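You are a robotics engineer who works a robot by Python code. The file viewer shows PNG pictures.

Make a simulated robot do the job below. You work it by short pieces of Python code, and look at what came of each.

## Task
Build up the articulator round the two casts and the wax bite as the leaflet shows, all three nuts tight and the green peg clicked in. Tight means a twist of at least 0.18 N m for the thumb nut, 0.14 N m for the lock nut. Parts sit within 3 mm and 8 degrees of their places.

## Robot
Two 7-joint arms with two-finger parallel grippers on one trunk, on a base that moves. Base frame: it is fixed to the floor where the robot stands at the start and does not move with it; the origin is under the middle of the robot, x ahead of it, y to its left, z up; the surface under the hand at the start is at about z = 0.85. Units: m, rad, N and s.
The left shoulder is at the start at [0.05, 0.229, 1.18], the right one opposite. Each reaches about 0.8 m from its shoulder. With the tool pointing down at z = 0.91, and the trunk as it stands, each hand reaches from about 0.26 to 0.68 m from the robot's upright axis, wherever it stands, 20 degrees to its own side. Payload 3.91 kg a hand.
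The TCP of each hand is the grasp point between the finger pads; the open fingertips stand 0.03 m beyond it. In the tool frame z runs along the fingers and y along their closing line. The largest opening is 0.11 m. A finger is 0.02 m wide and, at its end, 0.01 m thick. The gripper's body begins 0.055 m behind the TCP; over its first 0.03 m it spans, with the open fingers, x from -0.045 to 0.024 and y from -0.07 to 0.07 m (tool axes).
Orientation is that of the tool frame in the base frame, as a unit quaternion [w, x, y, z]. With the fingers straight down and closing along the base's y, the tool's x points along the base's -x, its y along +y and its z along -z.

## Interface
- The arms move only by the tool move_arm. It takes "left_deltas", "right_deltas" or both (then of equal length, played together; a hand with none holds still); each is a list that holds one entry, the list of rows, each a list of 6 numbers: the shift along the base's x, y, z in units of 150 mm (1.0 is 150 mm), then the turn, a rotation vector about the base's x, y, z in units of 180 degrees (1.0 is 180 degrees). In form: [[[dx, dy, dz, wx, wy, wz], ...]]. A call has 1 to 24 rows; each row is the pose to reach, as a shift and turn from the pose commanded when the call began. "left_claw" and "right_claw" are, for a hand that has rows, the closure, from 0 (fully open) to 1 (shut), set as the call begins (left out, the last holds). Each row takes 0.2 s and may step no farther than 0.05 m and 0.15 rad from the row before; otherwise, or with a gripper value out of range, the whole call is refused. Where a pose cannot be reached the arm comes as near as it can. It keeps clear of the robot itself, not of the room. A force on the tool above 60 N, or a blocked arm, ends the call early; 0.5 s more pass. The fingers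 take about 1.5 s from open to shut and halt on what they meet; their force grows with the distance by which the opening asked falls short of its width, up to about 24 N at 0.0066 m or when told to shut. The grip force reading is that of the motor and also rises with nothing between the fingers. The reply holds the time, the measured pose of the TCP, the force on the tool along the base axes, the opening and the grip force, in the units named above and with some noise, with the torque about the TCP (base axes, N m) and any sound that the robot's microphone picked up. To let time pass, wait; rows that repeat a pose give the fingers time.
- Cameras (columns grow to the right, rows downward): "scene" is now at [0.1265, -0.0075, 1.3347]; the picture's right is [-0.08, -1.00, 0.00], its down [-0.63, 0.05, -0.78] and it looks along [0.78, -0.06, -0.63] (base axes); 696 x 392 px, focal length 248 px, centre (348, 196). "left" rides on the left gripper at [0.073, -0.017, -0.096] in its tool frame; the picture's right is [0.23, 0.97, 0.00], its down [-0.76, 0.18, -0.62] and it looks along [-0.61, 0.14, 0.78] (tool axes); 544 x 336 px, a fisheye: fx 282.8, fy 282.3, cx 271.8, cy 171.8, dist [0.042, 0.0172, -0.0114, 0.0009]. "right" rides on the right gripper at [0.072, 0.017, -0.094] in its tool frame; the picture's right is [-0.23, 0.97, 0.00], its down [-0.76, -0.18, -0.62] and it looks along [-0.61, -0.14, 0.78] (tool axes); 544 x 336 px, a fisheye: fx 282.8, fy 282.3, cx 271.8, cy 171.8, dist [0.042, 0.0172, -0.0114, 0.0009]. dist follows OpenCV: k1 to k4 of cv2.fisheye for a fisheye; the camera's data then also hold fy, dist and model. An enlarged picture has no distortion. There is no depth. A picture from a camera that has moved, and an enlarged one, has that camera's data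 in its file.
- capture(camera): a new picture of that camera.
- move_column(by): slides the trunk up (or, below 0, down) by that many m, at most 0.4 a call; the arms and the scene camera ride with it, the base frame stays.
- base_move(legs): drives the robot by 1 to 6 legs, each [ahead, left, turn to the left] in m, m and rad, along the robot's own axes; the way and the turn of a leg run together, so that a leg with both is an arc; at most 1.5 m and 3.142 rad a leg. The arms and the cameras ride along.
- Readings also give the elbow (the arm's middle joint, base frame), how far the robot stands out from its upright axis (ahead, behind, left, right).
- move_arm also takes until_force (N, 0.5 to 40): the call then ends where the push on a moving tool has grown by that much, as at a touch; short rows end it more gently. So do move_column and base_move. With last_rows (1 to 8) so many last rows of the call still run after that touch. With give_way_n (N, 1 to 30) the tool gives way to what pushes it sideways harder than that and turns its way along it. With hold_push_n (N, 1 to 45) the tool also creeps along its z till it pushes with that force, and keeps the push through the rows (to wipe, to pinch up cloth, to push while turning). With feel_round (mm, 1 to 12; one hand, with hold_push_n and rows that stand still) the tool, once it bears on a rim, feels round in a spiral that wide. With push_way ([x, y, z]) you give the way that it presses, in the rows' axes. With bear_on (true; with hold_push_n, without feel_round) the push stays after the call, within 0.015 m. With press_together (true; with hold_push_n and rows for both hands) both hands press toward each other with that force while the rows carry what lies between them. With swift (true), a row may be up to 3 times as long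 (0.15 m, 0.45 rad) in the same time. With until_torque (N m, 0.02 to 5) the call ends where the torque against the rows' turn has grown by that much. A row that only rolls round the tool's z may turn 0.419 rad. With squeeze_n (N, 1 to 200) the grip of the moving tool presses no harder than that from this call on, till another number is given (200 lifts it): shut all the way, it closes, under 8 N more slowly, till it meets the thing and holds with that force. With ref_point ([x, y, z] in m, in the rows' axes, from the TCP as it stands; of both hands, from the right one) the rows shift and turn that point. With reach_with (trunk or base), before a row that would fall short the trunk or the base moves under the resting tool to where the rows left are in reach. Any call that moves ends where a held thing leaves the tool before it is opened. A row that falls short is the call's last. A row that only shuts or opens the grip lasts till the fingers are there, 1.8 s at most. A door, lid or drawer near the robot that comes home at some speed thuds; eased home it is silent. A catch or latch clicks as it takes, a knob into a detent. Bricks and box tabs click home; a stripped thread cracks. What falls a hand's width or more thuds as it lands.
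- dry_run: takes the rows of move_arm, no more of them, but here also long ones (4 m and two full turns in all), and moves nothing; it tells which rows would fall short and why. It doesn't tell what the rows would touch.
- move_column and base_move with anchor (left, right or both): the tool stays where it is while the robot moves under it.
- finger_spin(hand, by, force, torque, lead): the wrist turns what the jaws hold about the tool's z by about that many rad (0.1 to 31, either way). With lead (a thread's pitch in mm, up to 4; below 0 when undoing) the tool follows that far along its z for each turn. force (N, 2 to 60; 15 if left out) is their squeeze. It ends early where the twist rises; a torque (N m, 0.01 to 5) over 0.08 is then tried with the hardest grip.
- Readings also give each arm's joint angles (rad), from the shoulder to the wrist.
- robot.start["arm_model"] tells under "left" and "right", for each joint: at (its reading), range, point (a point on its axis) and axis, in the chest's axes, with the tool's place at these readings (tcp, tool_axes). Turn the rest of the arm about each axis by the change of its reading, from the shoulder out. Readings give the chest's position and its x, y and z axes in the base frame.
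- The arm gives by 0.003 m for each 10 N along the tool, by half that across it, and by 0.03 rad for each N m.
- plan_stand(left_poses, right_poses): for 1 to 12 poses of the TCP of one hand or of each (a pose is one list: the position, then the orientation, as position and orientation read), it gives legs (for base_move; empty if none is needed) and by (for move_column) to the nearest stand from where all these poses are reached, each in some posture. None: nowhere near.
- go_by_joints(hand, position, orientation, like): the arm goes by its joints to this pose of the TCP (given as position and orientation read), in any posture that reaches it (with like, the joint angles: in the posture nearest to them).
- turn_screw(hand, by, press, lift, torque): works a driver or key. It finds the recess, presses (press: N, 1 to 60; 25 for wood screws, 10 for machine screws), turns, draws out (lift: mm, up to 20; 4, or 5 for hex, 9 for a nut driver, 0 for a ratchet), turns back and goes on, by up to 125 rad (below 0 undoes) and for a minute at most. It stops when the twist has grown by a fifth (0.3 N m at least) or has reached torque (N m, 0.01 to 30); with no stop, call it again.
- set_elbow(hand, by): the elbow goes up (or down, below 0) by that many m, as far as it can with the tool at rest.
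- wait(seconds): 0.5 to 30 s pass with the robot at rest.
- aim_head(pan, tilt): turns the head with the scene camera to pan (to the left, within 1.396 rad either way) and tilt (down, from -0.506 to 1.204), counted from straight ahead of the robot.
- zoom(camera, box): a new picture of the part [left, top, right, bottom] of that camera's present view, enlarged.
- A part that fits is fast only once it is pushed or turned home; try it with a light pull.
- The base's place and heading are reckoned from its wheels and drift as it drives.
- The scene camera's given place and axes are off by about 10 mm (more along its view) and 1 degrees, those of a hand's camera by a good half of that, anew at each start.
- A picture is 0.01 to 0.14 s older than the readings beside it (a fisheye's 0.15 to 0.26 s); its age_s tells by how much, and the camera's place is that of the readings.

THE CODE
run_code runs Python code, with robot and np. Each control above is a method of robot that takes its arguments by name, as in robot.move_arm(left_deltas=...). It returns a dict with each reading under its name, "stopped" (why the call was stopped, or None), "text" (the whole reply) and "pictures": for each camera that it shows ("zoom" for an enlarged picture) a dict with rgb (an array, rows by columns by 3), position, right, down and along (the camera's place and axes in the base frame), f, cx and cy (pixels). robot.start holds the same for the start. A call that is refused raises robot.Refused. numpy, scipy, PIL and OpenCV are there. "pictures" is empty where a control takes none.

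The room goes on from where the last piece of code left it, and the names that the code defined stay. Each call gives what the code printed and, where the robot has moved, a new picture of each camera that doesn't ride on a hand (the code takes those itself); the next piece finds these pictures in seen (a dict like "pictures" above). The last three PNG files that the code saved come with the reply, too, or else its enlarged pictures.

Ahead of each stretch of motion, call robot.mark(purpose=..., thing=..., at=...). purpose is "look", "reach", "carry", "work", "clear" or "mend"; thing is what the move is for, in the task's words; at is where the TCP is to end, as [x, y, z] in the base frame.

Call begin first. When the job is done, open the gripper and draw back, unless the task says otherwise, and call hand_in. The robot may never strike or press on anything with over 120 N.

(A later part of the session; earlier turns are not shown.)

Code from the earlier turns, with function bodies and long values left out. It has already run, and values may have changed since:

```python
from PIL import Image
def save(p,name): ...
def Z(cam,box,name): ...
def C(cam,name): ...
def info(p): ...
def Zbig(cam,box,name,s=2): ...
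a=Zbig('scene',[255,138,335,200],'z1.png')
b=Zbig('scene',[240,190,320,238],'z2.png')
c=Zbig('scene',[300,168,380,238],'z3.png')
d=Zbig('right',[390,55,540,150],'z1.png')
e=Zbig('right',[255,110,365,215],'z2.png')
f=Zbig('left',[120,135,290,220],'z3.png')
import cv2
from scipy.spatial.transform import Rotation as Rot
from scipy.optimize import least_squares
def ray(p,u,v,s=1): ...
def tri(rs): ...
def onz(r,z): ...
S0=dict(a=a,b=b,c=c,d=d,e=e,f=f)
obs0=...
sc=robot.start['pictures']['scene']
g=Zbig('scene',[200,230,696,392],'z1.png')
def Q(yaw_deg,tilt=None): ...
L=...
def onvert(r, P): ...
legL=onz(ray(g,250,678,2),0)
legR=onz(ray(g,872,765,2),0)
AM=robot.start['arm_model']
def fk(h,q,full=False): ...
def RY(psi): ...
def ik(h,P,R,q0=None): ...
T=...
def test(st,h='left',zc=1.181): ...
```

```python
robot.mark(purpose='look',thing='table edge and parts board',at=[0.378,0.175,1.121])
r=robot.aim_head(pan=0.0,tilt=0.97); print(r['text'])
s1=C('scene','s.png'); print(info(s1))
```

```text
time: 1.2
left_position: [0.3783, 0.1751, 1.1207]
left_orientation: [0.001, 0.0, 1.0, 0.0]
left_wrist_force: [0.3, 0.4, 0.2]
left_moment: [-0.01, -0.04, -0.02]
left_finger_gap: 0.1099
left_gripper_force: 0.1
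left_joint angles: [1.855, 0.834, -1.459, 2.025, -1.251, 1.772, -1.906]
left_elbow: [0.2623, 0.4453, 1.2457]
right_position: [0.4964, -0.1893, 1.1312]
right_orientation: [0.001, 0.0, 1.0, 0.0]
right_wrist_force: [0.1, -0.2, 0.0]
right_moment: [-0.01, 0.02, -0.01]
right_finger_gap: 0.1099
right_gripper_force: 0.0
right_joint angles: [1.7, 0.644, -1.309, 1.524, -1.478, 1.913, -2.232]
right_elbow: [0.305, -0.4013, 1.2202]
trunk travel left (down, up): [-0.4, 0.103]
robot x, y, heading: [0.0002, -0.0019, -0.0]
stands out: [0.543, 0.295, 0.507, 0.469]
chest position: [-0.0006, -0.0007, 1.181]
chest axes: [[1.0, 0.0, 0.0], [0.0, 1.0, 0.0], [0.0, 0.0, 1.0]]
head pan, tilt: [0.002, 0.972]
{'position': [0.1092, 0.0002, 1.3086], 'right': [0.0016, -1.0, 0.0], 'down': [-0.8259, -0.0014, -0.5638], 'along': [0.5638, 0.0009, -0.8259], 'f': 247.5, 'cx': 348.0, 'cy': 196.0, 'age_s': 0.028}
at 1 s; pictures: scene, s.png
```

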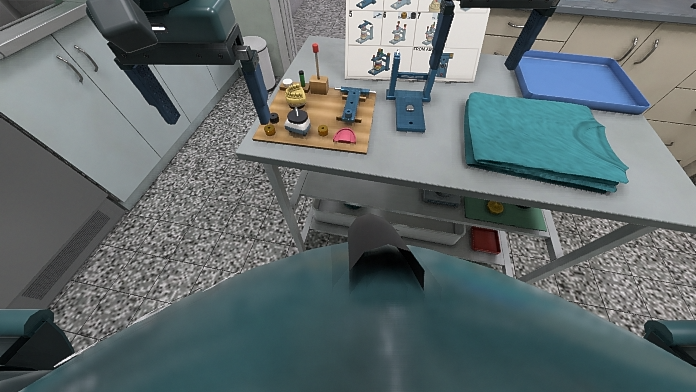

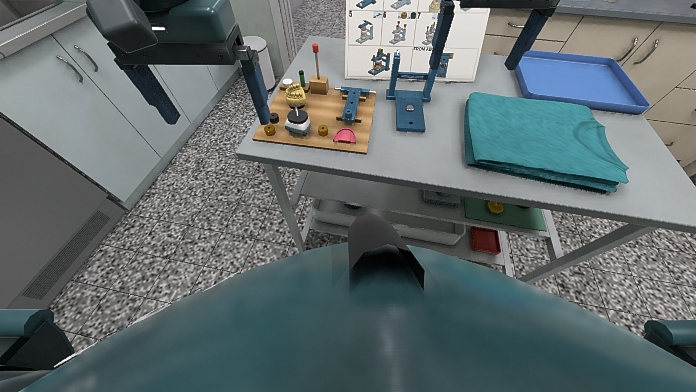

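```python
test((0.228,-0.137,-11))
T0=T; T=[t for t in T0 if t[0] in('hole','key','postL','postR','peg')]; test((0.228,-0.137,-11),'right'); T=T0
```

```text
white -10 [ 1.42  0.92 -1.63  1.05 -1.57  1.37 -2.98] 1.0 0.008
green -10 [ 1.55  0.92 -1.68  1.23 -1.54  1.45 -2.81] 0.0 0.0
pinup -10 [ 1.77  0.83 -1.61  1.26 -1.48  1.72 -2.69] 0.0 0.0
lowcast -80 [ 2.01  0.96 -2.55  1.92 -1.99  0.95 -2.98] 45.0 0.459
lowcast 100 [ 1.49  1.12 -1.72  1.55 -1.6   1.35 -0.77] 0.0 0.0
wax 172 [ 1.42  0.99 -1.78  2.22 -1.84  1.36  1.32] 0.0 0.0
upc 160 [ 1.49  1.39 -1.78  2.16 -1.74  1.34  0.63] 0.0 0.0
hole -5 [ 1.46  0.4  -1.73  1.75 -1.71  1.39 -1.67] 0.0 0.0
pinin -5 [ 1.91  0.38 -1.45  1.64 -1.24  1.78 -1.72] 0.0 0.0
key -5 [ 1.5   0.35 -1.7   1.51 -1.63  1.42 -1.87] 0.0 0.0
postL -5 [ 1.68  0.38 -1.62  1.21 -1.47  1.59 -2.2 ] 0.0 0.0
postR -5 [ 1.67  0.03 -1.63  0.89 -1.45  1.59 -2.18] 0.0 0.0
peg -5 [ 1.76  0.28 -1.58  1.26 -1.41  1.67 -2.06] 0.0 0.0
hole -5 [ 1.33  0.11 -1.58  1.51 -1.8   1.53 -1.84] 0.0 0.0
key -5 [ 1.39  0.04 -1.54  1.24 -1.75  1.53 -2.04] 0.0 0.0
postL -5 [ 1.65 -0.38 -1.57  0.42 -1.52  1.59 -2.44] 6.6 0.031
postR -5 [ 1.59 -0.01 -1.45  0.84 -1.64  1.68 -2.4 ] 0.0 0.0
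peg -5 [ 1.67 -0.1  -1.41  0.89 -1.58  1.75 -2.25] 0.0 0.0
at 1 s; pictures: none, as the robot has not moved
```

```python
robot.mark(purpose='reach',thing='articulator and parts board',at=[0.64,-0.04,1.121])
r=robot.aim_head(pan=0.12,tilt=0.68)
r=robot.base_move(legs=[[0.25,-0.112,-0.192]]); print(r['text'])
ST=r
s1=C('scene','s.png'); print(info(s1))
l1=C('left','l.png'); r1=C('right','r.png')
```

```text
time: 4.6
left_position: [0.6409, -0.026, 1.1204]
left_orientation: [0.0, 0.09, 0.996, 0.0]
left_wrist_force: [-0.4, -0.2, -0.3]
left_moment: [-0.02, 0.02, -0.05]
left_finger_gap: 0.1099
left_gripper_force: 0.1
left_joint angles: [1.855, 0.834, -1.459, 2.025, -1.251, 1.772, -1.906]
left_elbow: [0.5769, 0.2581, 1.2448]
right_position: [0.6882, -0.4059, 1.1303]
right_orientation: [0.001, 0.092, 0.996, 0.0]
right_wrist_force: [0.5, -0.1, -0.3]
right_moment: [0.04, 0.0, -0.01]
right_finger_gap: 0.1099
right_gripper_force: 0.0
right_joint angles: [1.7, 0.644, -1.309, 1.524, -1.478, 1.913, -2.232]
right_elbow: [0.4637, -0.5802, 1.2193]
trunk travel left (down, up): [-0.4, 0.103]
robot x, y, heading: [0.2353, -0.1307, -0.186]
stands out: [0.544, 0.295, 0.507, 0.469]
chest position: [0.2358, -0.1317, 1.1801]
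chest axes: [[0.9833, -0.1818, -0.0004], [0.1818, 0.9833, 0.0002], [0.0004, -0.0003, 1.0]]
head pan, tilt: [0.12, 0.681]
{'position': [0.3626, -0.1415, 1.3346], 'right': [-0.0623, -0.9981, -0.0002], 'down': [-0.6278, 0.0394, -0.7774], 'along': [0.7758, -0.0483, -0.6291], 'f': 247.5, 'cx': 348.0, 'cy': 196.0, 'age_s': 0.042}
at 5 s; pictures: scene, s.png, l.png, r.png
```

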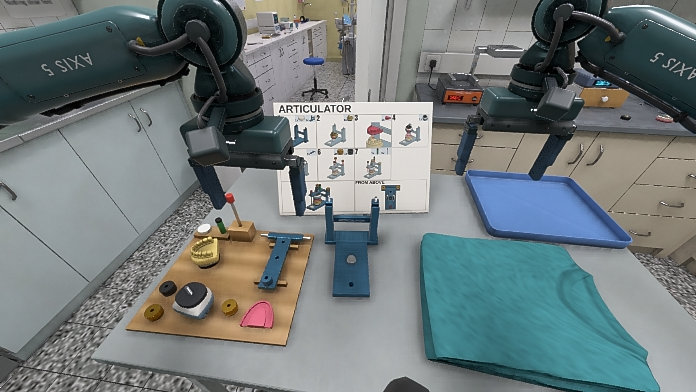

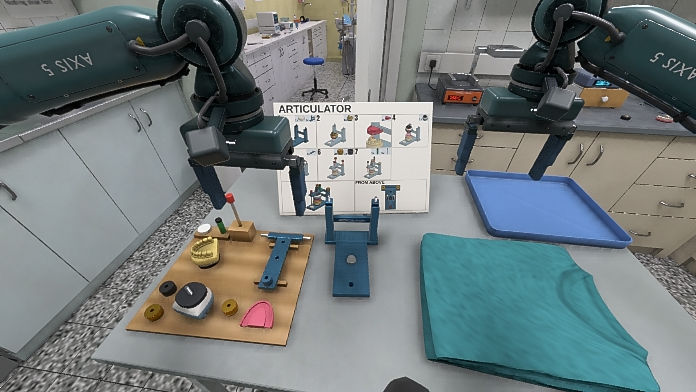

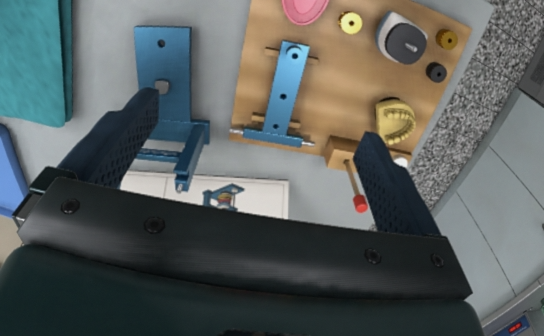

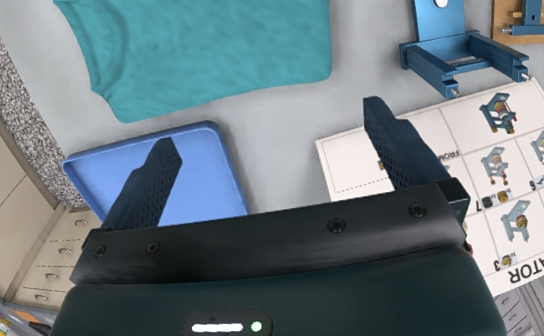

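```python
Zbig('scene',[352,110,434,150],'z1.png')
Zbig('scene',[314,146,396,182],'z2.png')
Zbig('scene',[352,178,430,214],'z3.png')
```

```text
at 5 s; pictures: z1.png, z2.png, z3.png
```

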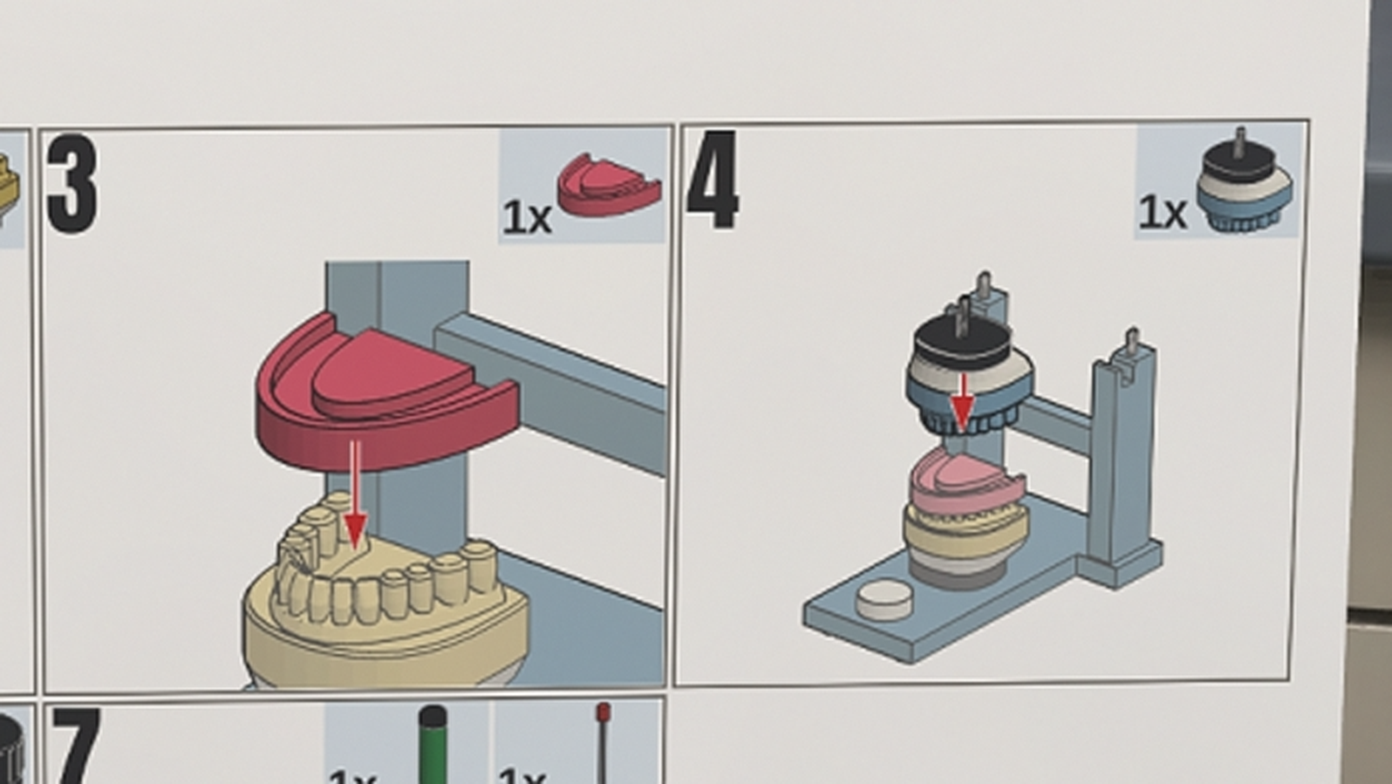

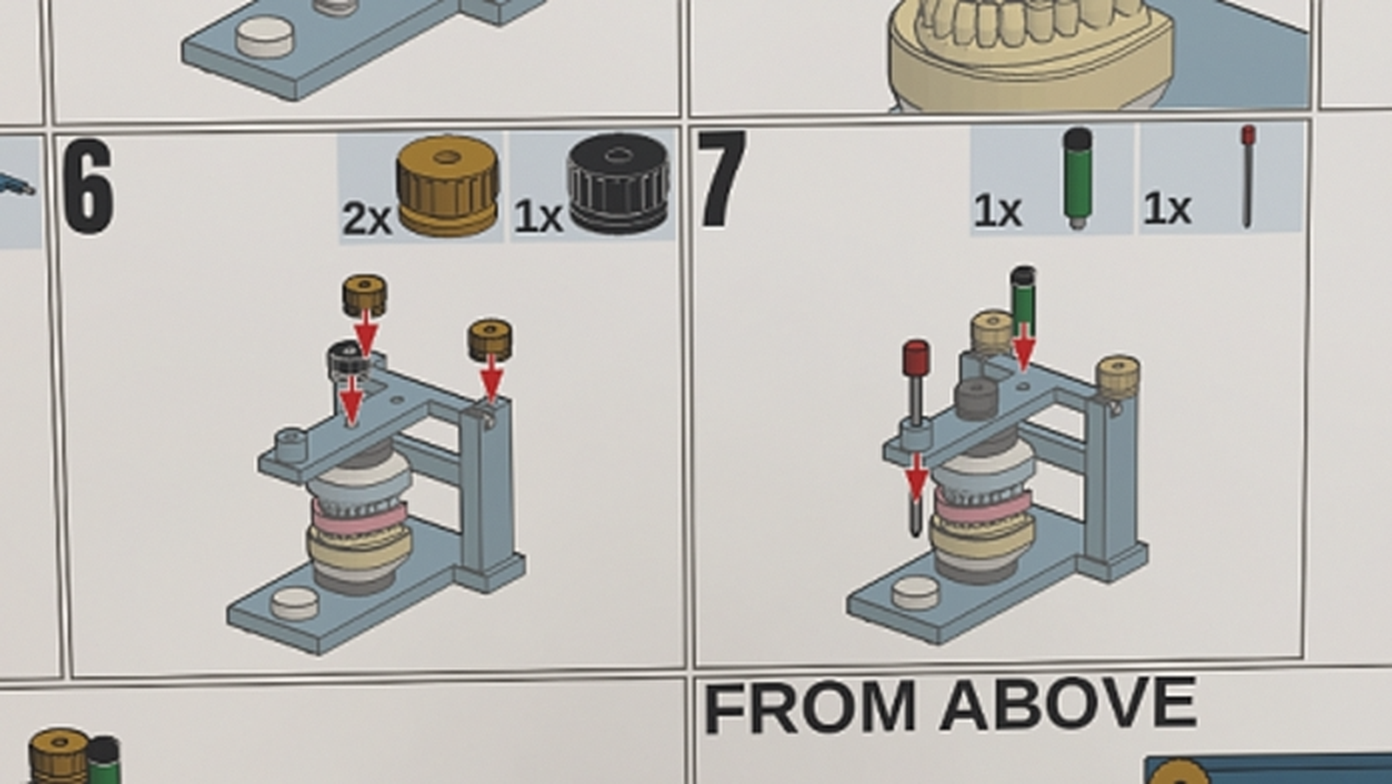

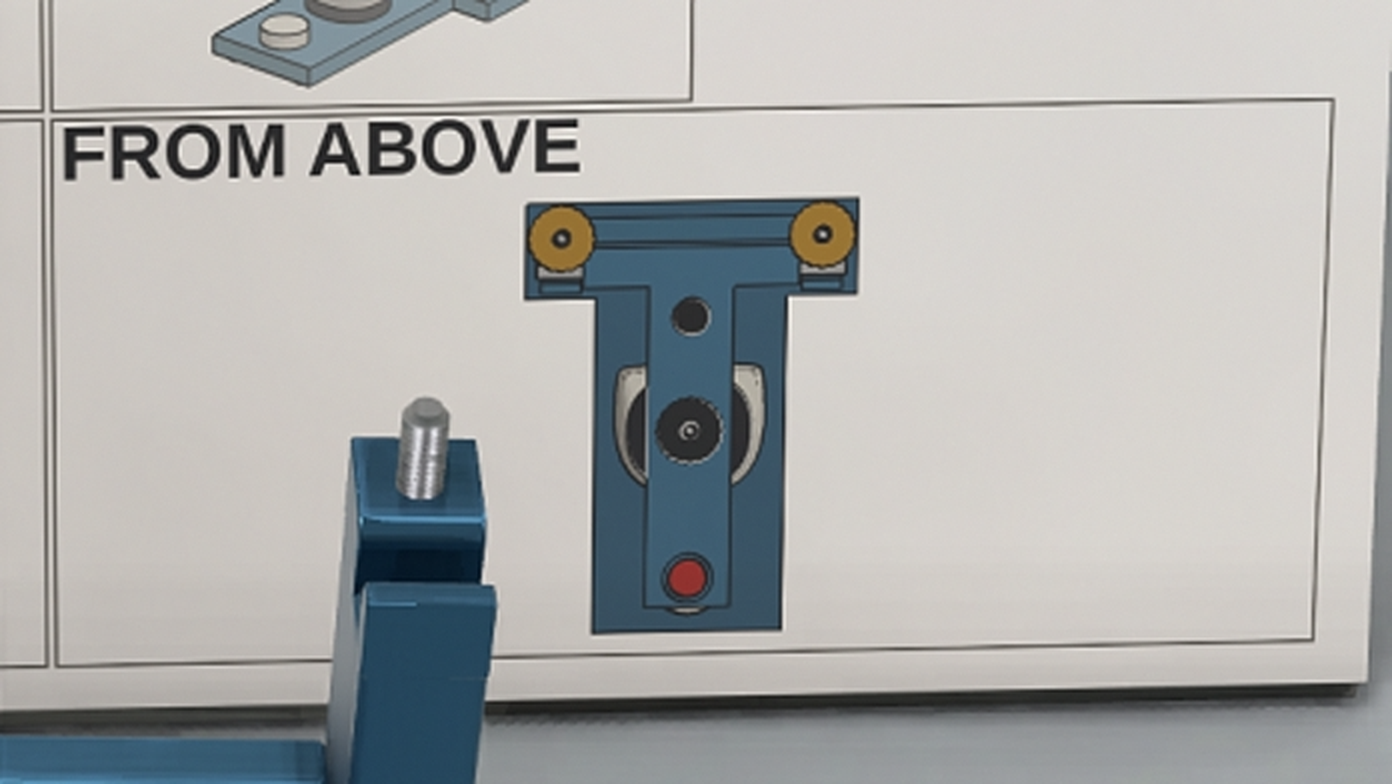

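```python
PICS={}
for k,p in S0.items():
    p['cam']={'a':'scene','b':'scene','c':'scene','d':'right','e':'right','f':'left'}[k]; p['stand']=0; p['pose']='start_'+p['cam']; PICS[k]=p
POSE=['A']
def ZZ(cam,box,key,s=2,fn=None):
    r=robot.zoom(camera=cam,box=box); p=r['pictures']['zoom']; p['cam']=cam; p['stand']=1; p['pose']=POSE[0]+'_'+cam; PICS[key]=p
    if fn is not False:
        im=Image.fromarray(np.asarray(p['rgb']).astype(np.uint8)); im=im.resize((int(im.width*s),int(im.height*s)),Image.LANCZOS); im.save(fn or key+'.png')
    return p
ZZ('scene',[255,192,445,300],'sA1')
ZZ('scene',[125,260,300,350],'sA2')
ZZ('scene',[180,188,320,270],'sA3')
```

```text
at 5 s; pictures: sA1.png, sA2.png, sA3.png
```

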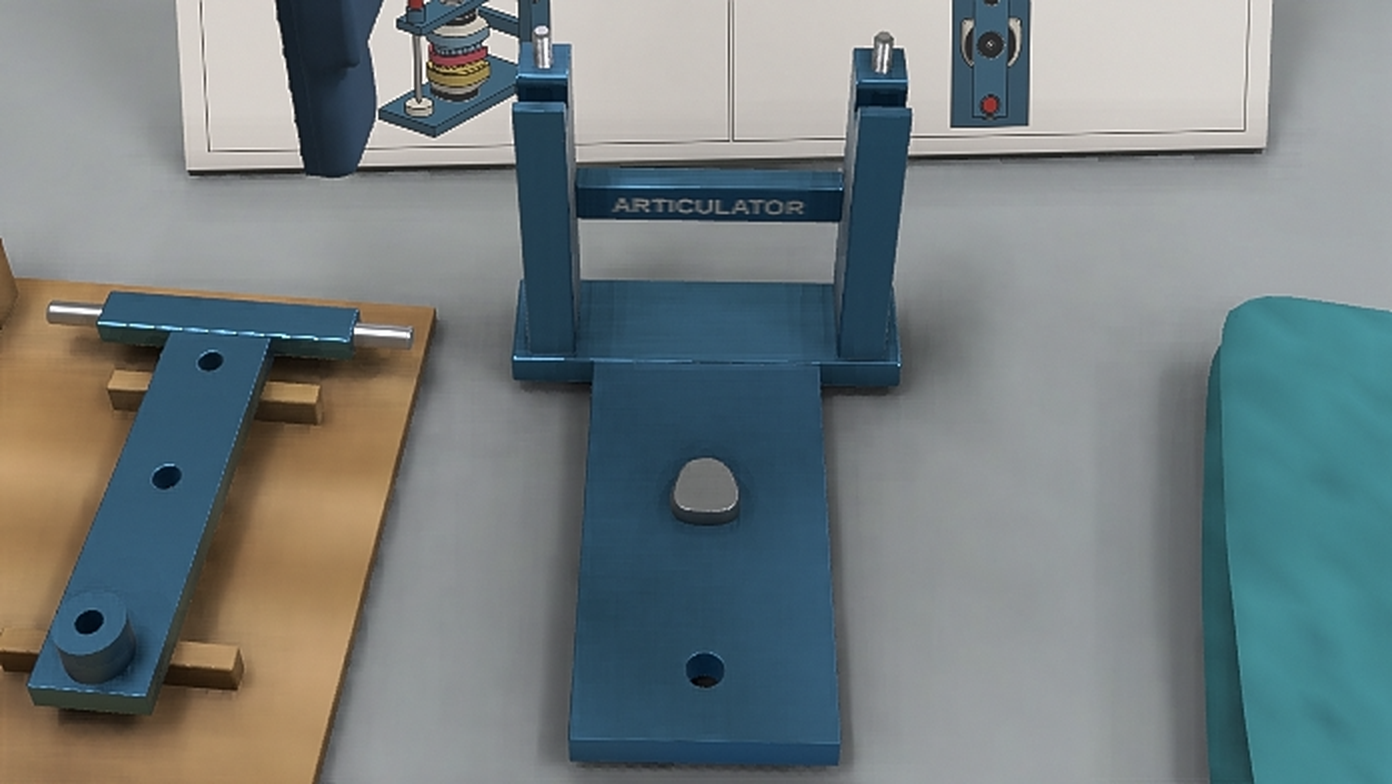

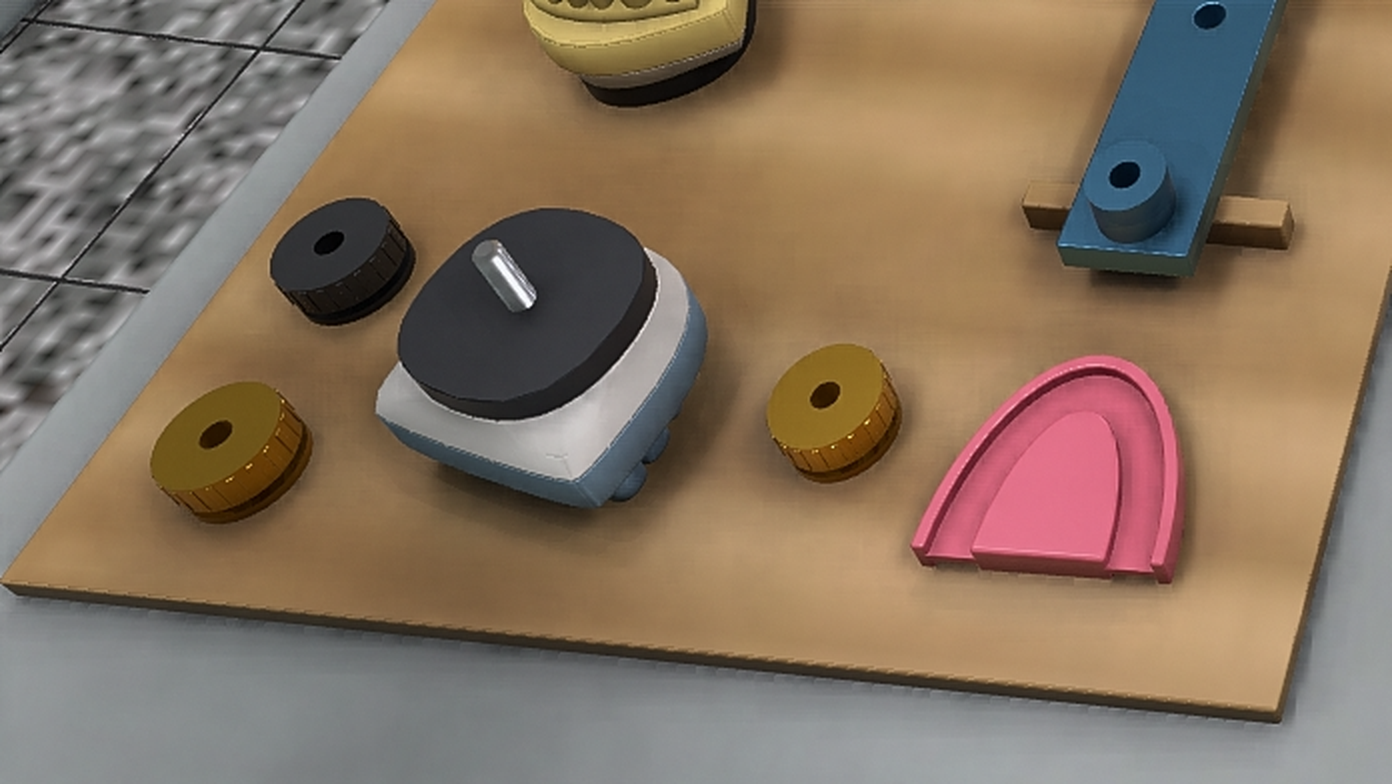

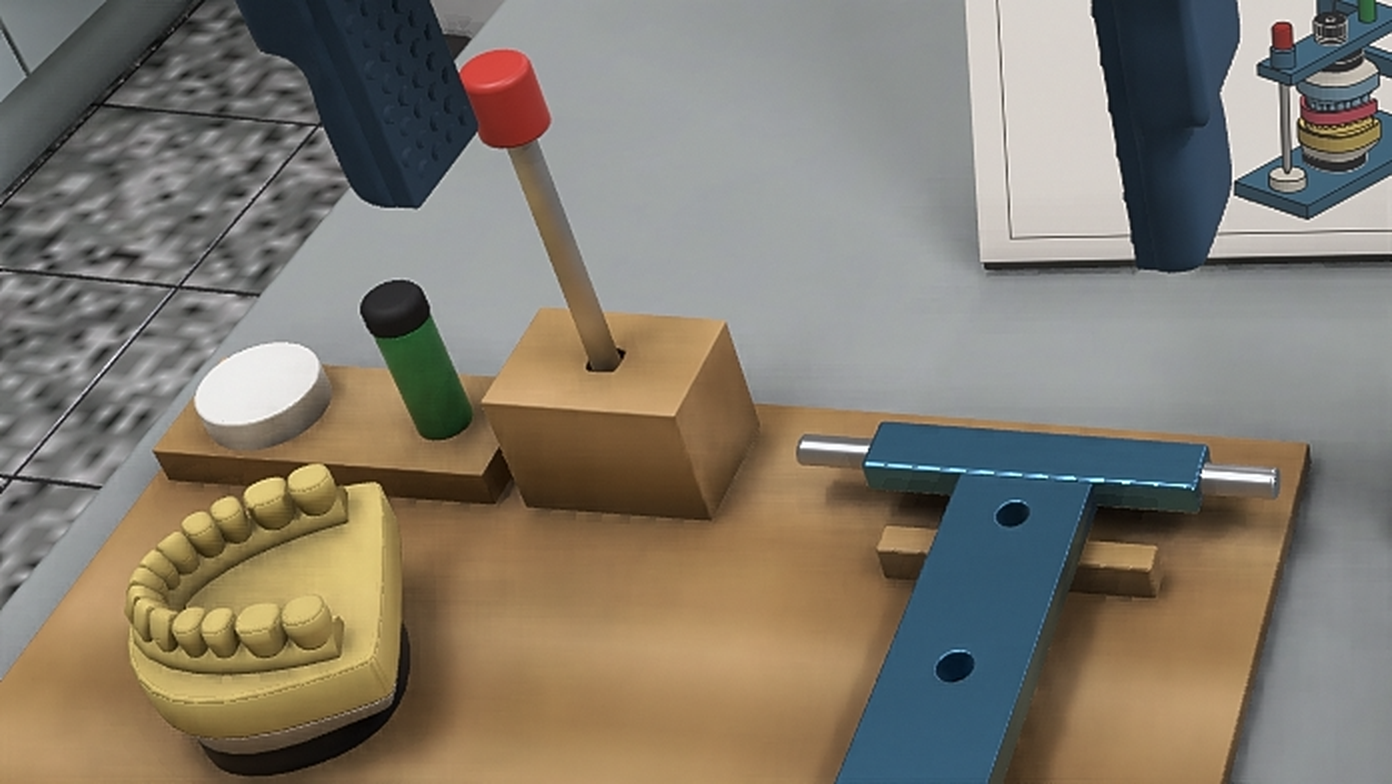

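```python
ZZ('left',[90,15,270,200],'lA1')
ZZ('left',[220,0,375,155],'lA2')
ZZ('left',[330,0,480,150],'lA3')
```

```text
at 5 s; pictures: lA1.png, lA2.png, lA3.png
```

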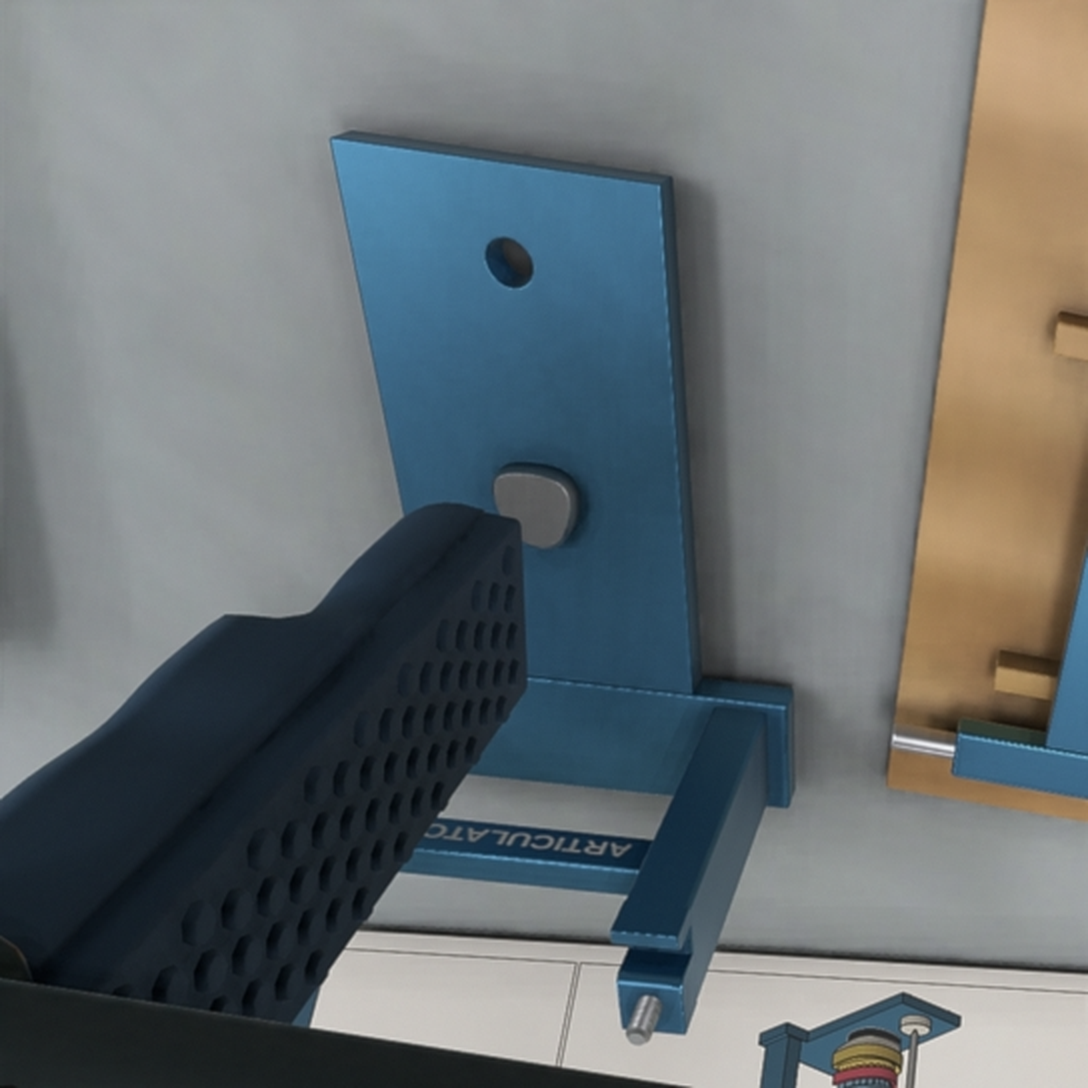

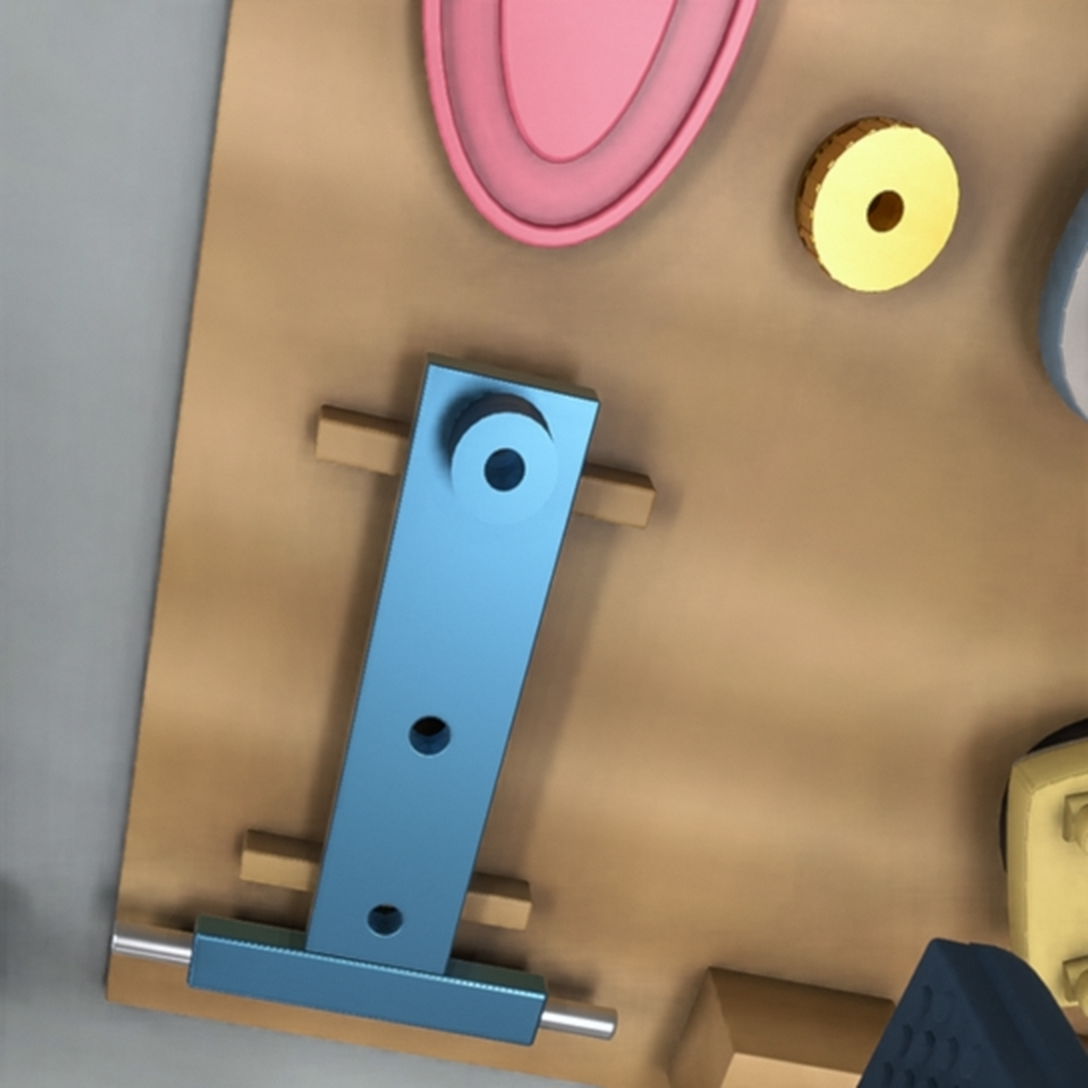

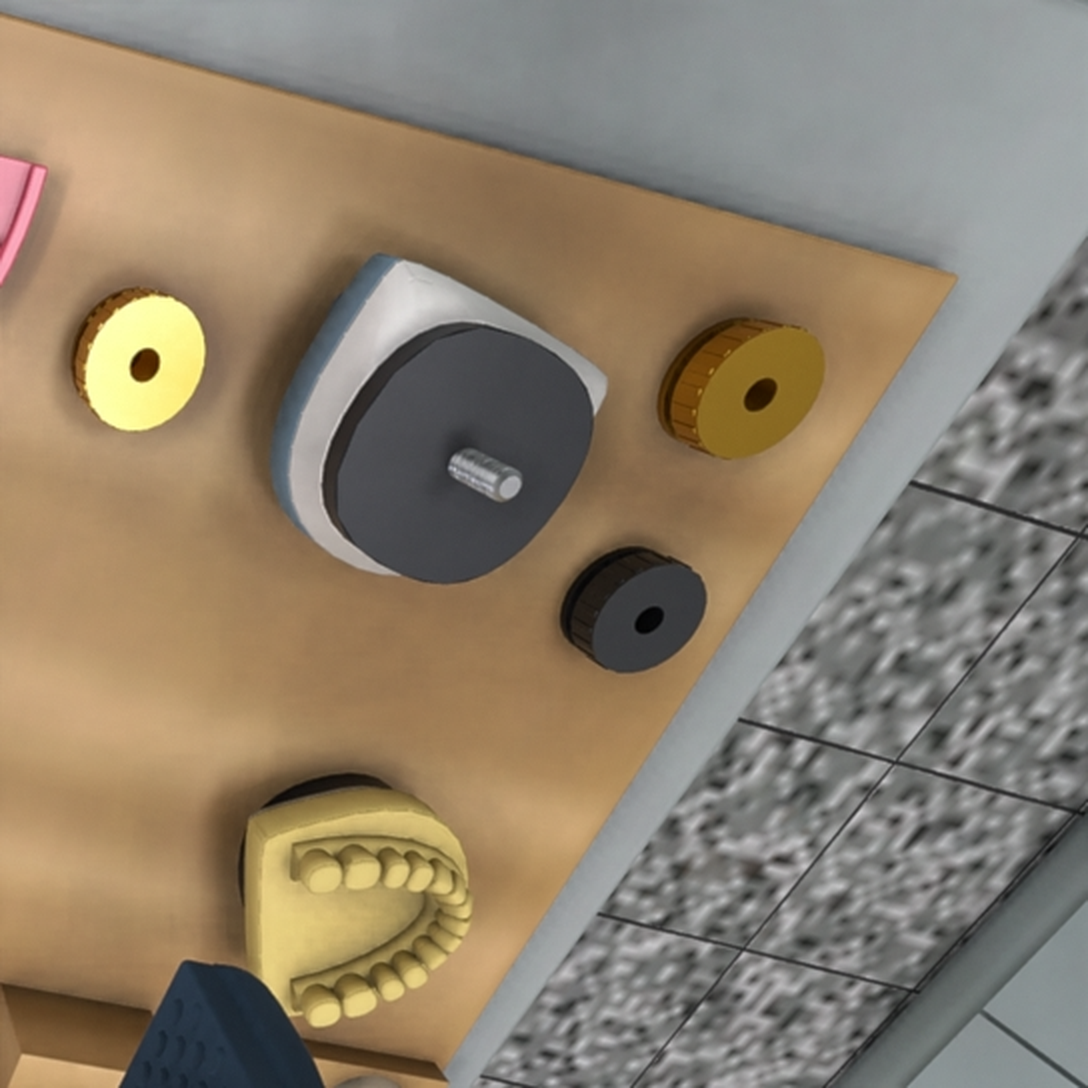

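```python
ZZ('right',[395,0,544,110],'rA1')
ZZ('left',[320,120,430,220],'lA4')
ZZ('scene',[315,192,390,250],'sA4')
```

```text
at 5 s; pictures: rA1.png, lA4.png, sA4.png
```

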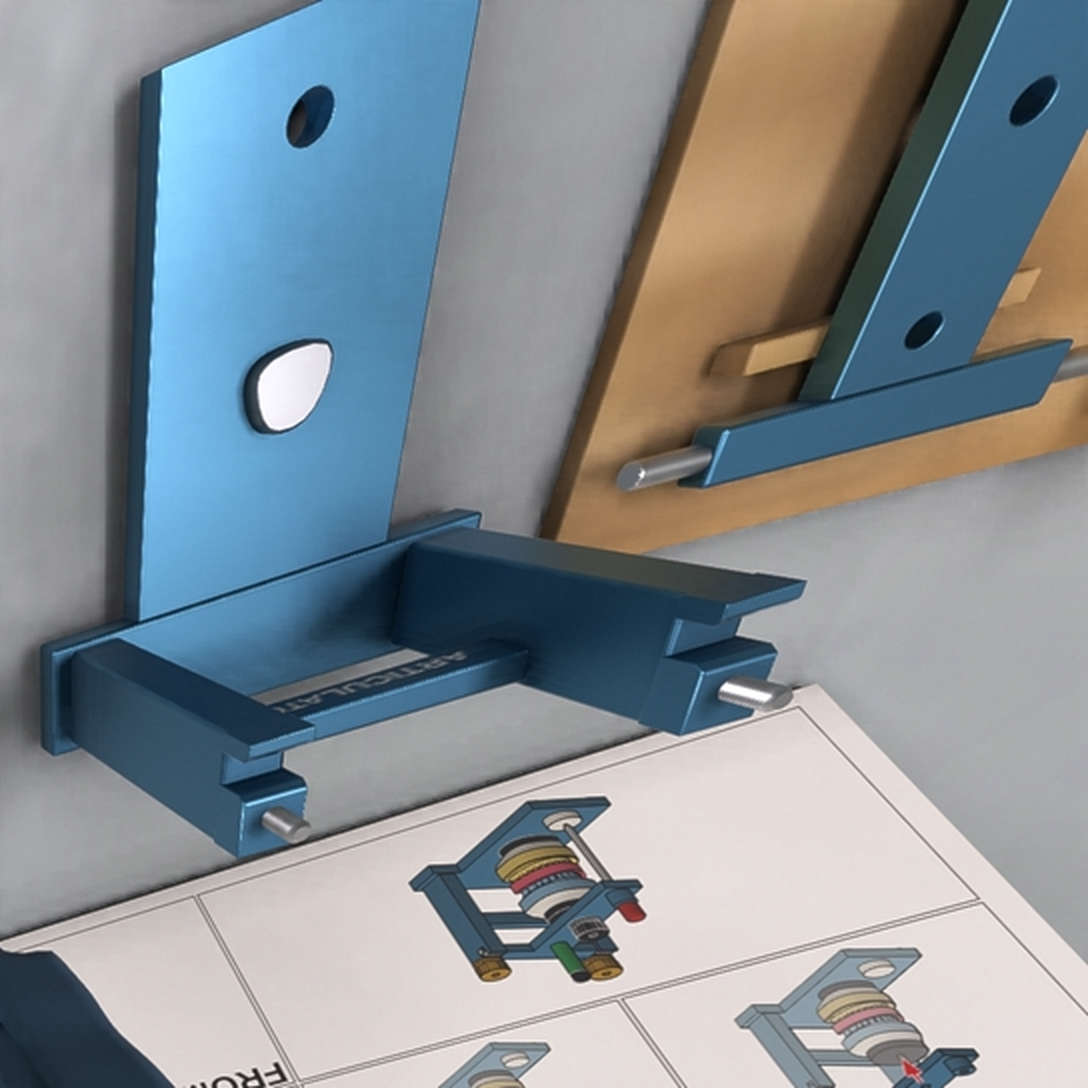

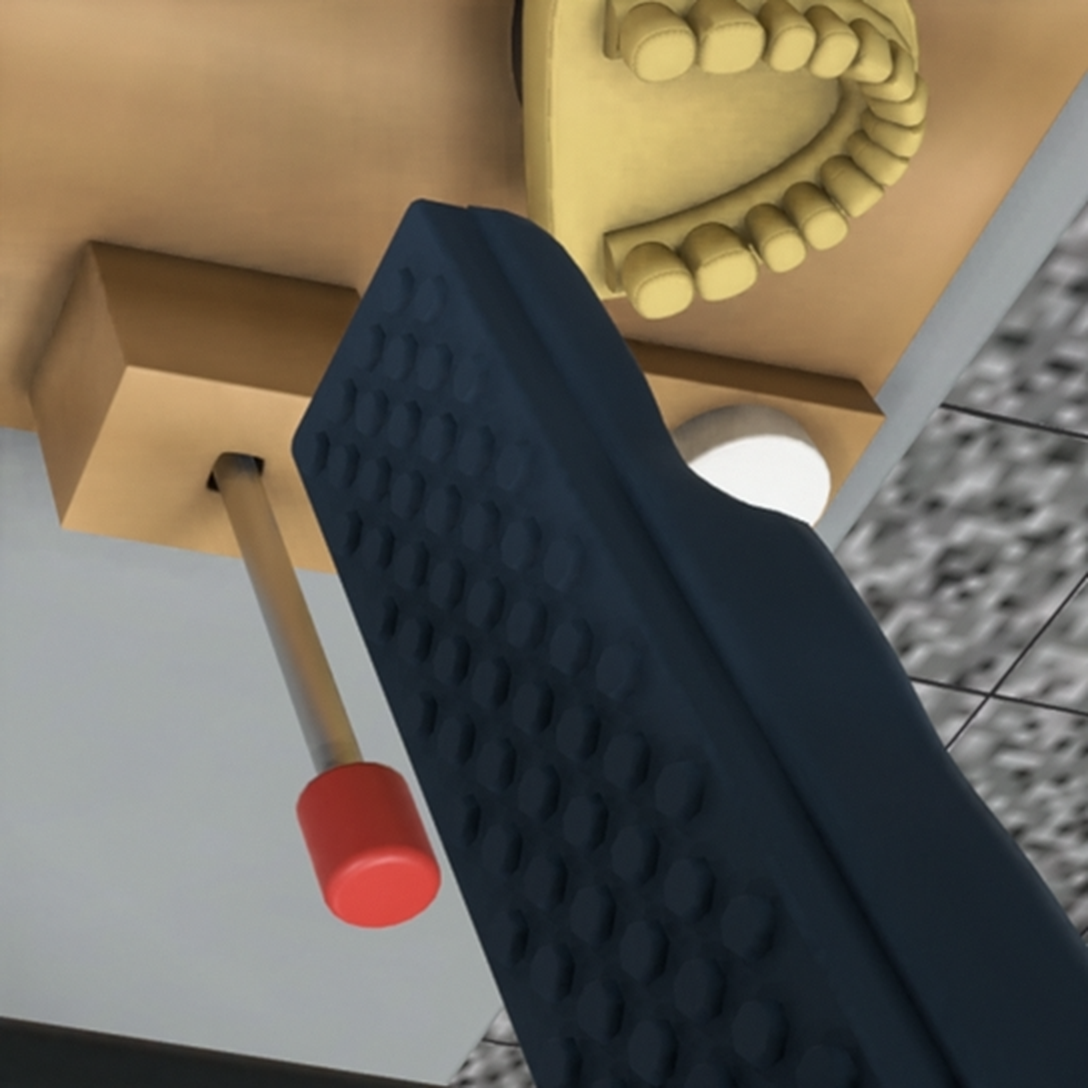

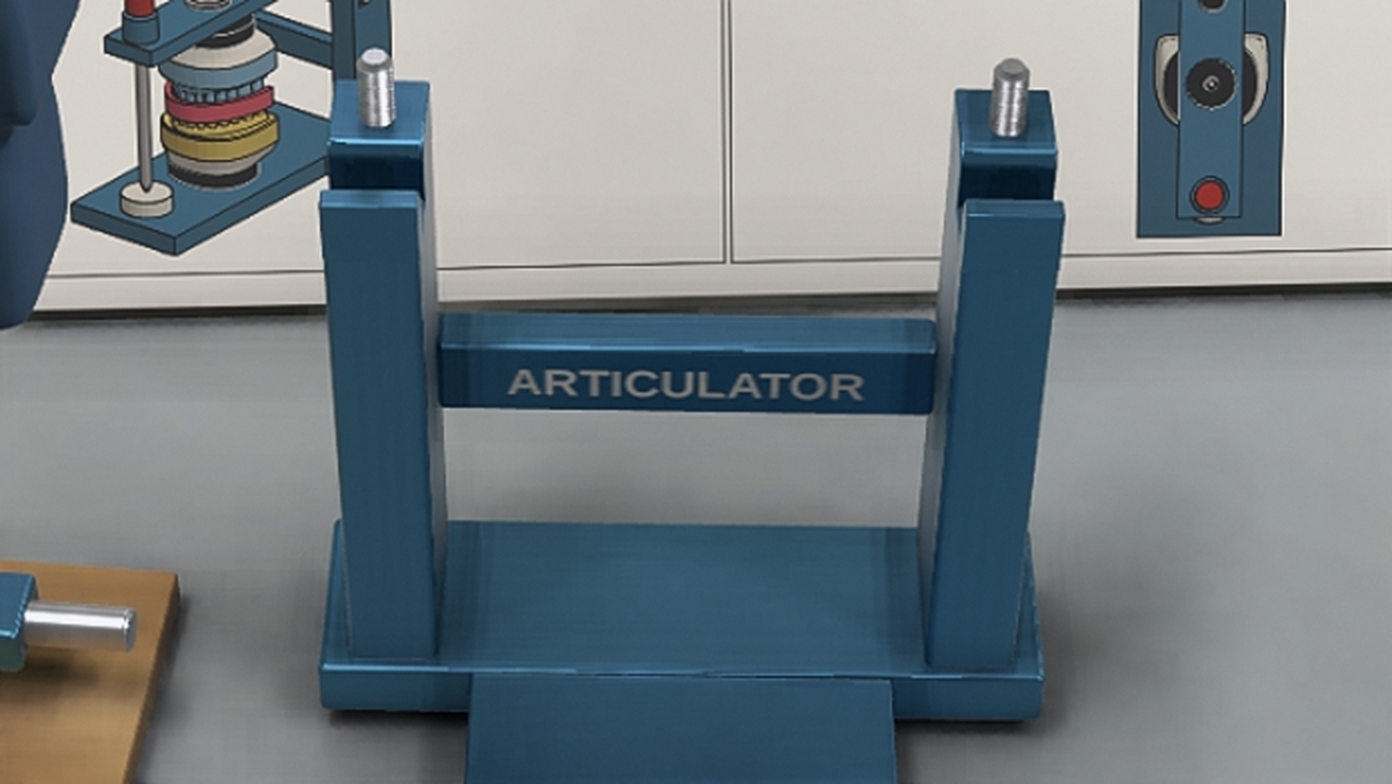

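```python
OBS={}
def add(pic,**kw):
    for n,uv in kw.items(): OBS[(pic,n)]=uv
add('a',white=(413,453),green=(575,343),red=(733,71),uaR=(1203,545),uaM=(1180,657),uaF=(1143,768),blkNR=(866,451),blkNL=(670,440),blkFR=(892,378),wbNL=(313,513))
add('b',black=(330,263),brass1=(260,462),brass2=(1125,419),studtop=(695,148))
add('c',hole=(1255,421),bFL=(1113,479),cFL=(977,157),brass2=(317,534),uaR=(640,147),uaM=(620,246),uaF=(588,345),bdFR=(872,121),uaNL=(518,420),uaNR=(654,425))
add('d',white=(538,1000),green=(477,1062),black=(745,645),brass1=(822,496),brass2=(339,590),studtop=(667,650),bdNL=(970,373),waxL=(257,494))
add('e',hole=(481,306),bFL=(716,158),bFR=(236,213),cFL=(868,793),cFR=(173,858),bdFR=(1016,864),key=(502,617))
add('f',brass2=(377,518),brass1=(883,607),black=(846,725),bdNL=(1053,533),waxL=(289,365))
add('sA1',hole=(705,669),bFL=(569,738),bFR=(840,743),cFL=(513,357),cFR=(899,364),uaR=(210,361),uaM=(166,476),uaF=(89,621),bdFR=(436,308),key=(706,485),uaNL=(29,687),uaNR=(150,697))
add('sA2',black=(329,242),brass1=(215,433),brass2=(825,394),studtop=(486,251),uaF=(1124,174),uaM=(1209,15),bdNL=(1,581),waxL=(912,546),uaNL=(1059,246),uaNR=(1190,258))
add('sA3',white=(259,383),green=(393,298),red=(494,70),uaR=(1012,513),uaM=(955,665),bdFR=(1309,444),blkNR=(675,416),blkNL=(482,402),blkFR=(725,321),wbNL=(154,452))
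add('sA4',stL=(375,57),stR=(1012,68),cFL=(320,667),cFR=(1043,679),bdFR=(178,573),pLo=(321,206),pLi=(415,208),pRi=(967,214),pRo=(1064,216))
add('lA1',hole=(509,262),bFL=(662,184),bFR=(331,139),cFL=(783,703),stL=(638,1036),bdFR=(888,785),key=(532,511),pLo=(678,937),pLi=(611,931))
add('lA2',brass2=(885,211),uaF=(504,469),uaM=(429,735),uaR=(385,919),bdFR=(107,1000),uaNL=(599,403),uaNR=(428,364),blkNR=(734,1053))
add('lA3',brass2=(145,365),brass1=(760,394),black=(649,620),studtop=(510,486),bdNL=(958,276),waxL=(47,168))
add('lA4',red=(382,887),blkNR=(128,366),blkFR=(61,526),wbNL=(886,415))
add('rA1',hole=(310,116),bFR=(162,69),cFL=(479,514),cFR=(54,653),stL=(783,697),stR=(302,831),uaM=(1033,100),uaR=(924,330),bdFR=(553,540),key=(294,386),pLo=(806,581),pLi=(728,604),pRi=(313,727),pRo=(251,744))
# fingertip corners (tool frame)
TOOLOBS=[('lA1',(519,520),[0.01,-0.055,0.03]),('lA1',(525,685),[-0.01,-0.055,0.03]),('lA4',(417,200),[0.01,0.055,0.03]),('lA4',(292,445),[-0.01,0.055,0.03])]
def Rq(q): return Rot.from_quat([q[1],q[2],q[3],q[0]]).as_matrix()
TP={'A_left':(np.array(ST['left_position']),Rq(ST['left_orientation']))}
def camR(p):
    M=np.array([p['right'],p['down'],p['along']]).T; U,_,V=np.linalg.svd(M); return U@V
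for k in ('lA1','lA4'):
    p=PICS[k]; P,R=TP['A_left']; print(R.T@(np.array(p['position'])-P), (R.T@camR(p)).T)
for k,uv,X in TOOLOBS:
    o,dd=ray(PICS[k],*uv,2); P,R=TP['A_left']; o=R.T@(o-P); dd=R.T@dd; print(X,o+dd*(0.03-o[2])/dd[2])
```

```text
[ 0.0749 -0.0176 -0.0955] [[ 0.2259  0.9742  0.0006]
 [-0.7613  0.1769 -0.6238]
 [-0.6077  0.1404  0.7816]]
[ 0.0749 -0.0176 -0.0955] [[ 0.2259  0.9742  0.0006]
 [-0.7613  0.1769 -0.6238]
 [-0.6077  0.1404  0.7816]]
[0.01, -0.055, 0.03] [ 0.0149 -0.0604  0.03  ]
[-0.01, -0.055, 0.03] [-0.0032 -0.0604  0.03  ]
[0.01, 0.055, 0.03] [0.0152 0.0468 0.03  ]
[-0.01, 0.055, 0.03] [-0.0032  0.0468  0.03  ]
at 5 s; pictures: none, as the robot has not moved
```

```python
r=robot.capture(camera='left'); print(r.keys(), r['text']); print(info(r['pictures']['left']))
r=robot.wait(seconds=0.5); print(r['text']); ST=r
p=robot.capture(camera='left')['pictures']['left']; print(info(p)); print(info(PICS['lA1']))
P,R=np.array(ST['left_position']),Rq(ST['left_orientation']); print(R.T@(np.array(p['position'])-P)); print(repr(ST['left_position']),repr(ST['left_orientation']))
```

```text
dict_keys(['stopped', 'text', 'taken', 'pictures']) taken
{'position': [0.5641, -0.0299, 1.2159], 'right': [-0.0476, 0.9988, -0.0006], 'down': [0.7807, 0.0376, 0.6238], 'along': [0.623, 0.0292, -0.7816], 'f': 282.8, 'cx': 271.8, 'cy': 171.8, 'fy': 282.3, 'dist': [0.042, 0.0172, -0.0114, 0.0009], 'model': 'fisheye', 'age_s': 0.167}
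time: 5.1
left_position: [0.6411, -0.026, 1.1206]
left_orientation: [0.0, 0.09, 0.996, 0.0]
left_wrist_force: [-0.5, 0.5, 1.7]
left_mean force: [0.13, -0.01, -0.41]
left_moment: [0.0, -0.02, 0.0]
left_finger_gap: 0.1099
left_gripper_force: 0.1
left_joint angles: [1.855, 0.834, -1.459, 2.025, -1.251, 1.772, -1.906]
left_elbow: [0.5769, 0.2581, 1.2448]
right_position: [0.6883, -0.406, 1.1306]
right_orientation: [0.001, 0.092, 0.996, 0.0]
right_wrist_force: [-0.3, -0.2, 0.4]
right_mean force: [-0.1, -0.11, 0.07]
right_moment: [0.0, 0.04, 0.01]
right_finger_gap: 0.1099
right_gripper_force: 0.0
right_joint angles: [1.7, 0.644, -1.309, 1.524, -1.478, 1.913, -2.232]
right_elbow: [0.4637, -0.5802, 1.2193]
trunk travel left (down, up): [-0.4, 0.103]
robot x, y, heading: [0.2358, -0.1309, -0.186]
stands out: [0.543, 0.295, 0.507, 0.469]
chest position: [0.2358, -0.1317, 1.1801]
chest axes: [[0.9833, -0.1819, 0.0], [0.1819, 0.9833, 0.0], [0.0, 0.0, 1.0]]
head pan, tilt: [0.12, 0.681]
{'position': [0.5642, -0.0299, 1.2161], 'right': [-0.0477, 0.9988, -0.0009], 'down': [0.7806, 0.0378, 0.6239], 'along': [0.6232, 0.029, -0.7815], 'f': 282.8, 'cx': 271.8, 'cy': 171.8, 'fy': 282.3, 'dist': [0.042, 0.0172, -0.0114, 0.0009], 'model': 'fisheye', 'age_s': 0.175}
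{'position': [0.5641, -0.0299, 1.2159], 'right': [-0.0476, 0.9988, -0.0006], 'down': [0.7807, 0.0376, 0.6238], 'along': [0.623, 0.0292, -0.7816], 'f': 665.0, 'cx': 544.8, 'cy': 468.0, 'age_s': 0.167, 'cam': 'left', 'stand': 1, 'pose': 'A_left'}
[ 0.075  -0.0176 -0.0955]
[0.6411, -0.026, 1.1206] [0.0, 0.09, 0.996, 0.0]
at 5 s; pictures: scene
```

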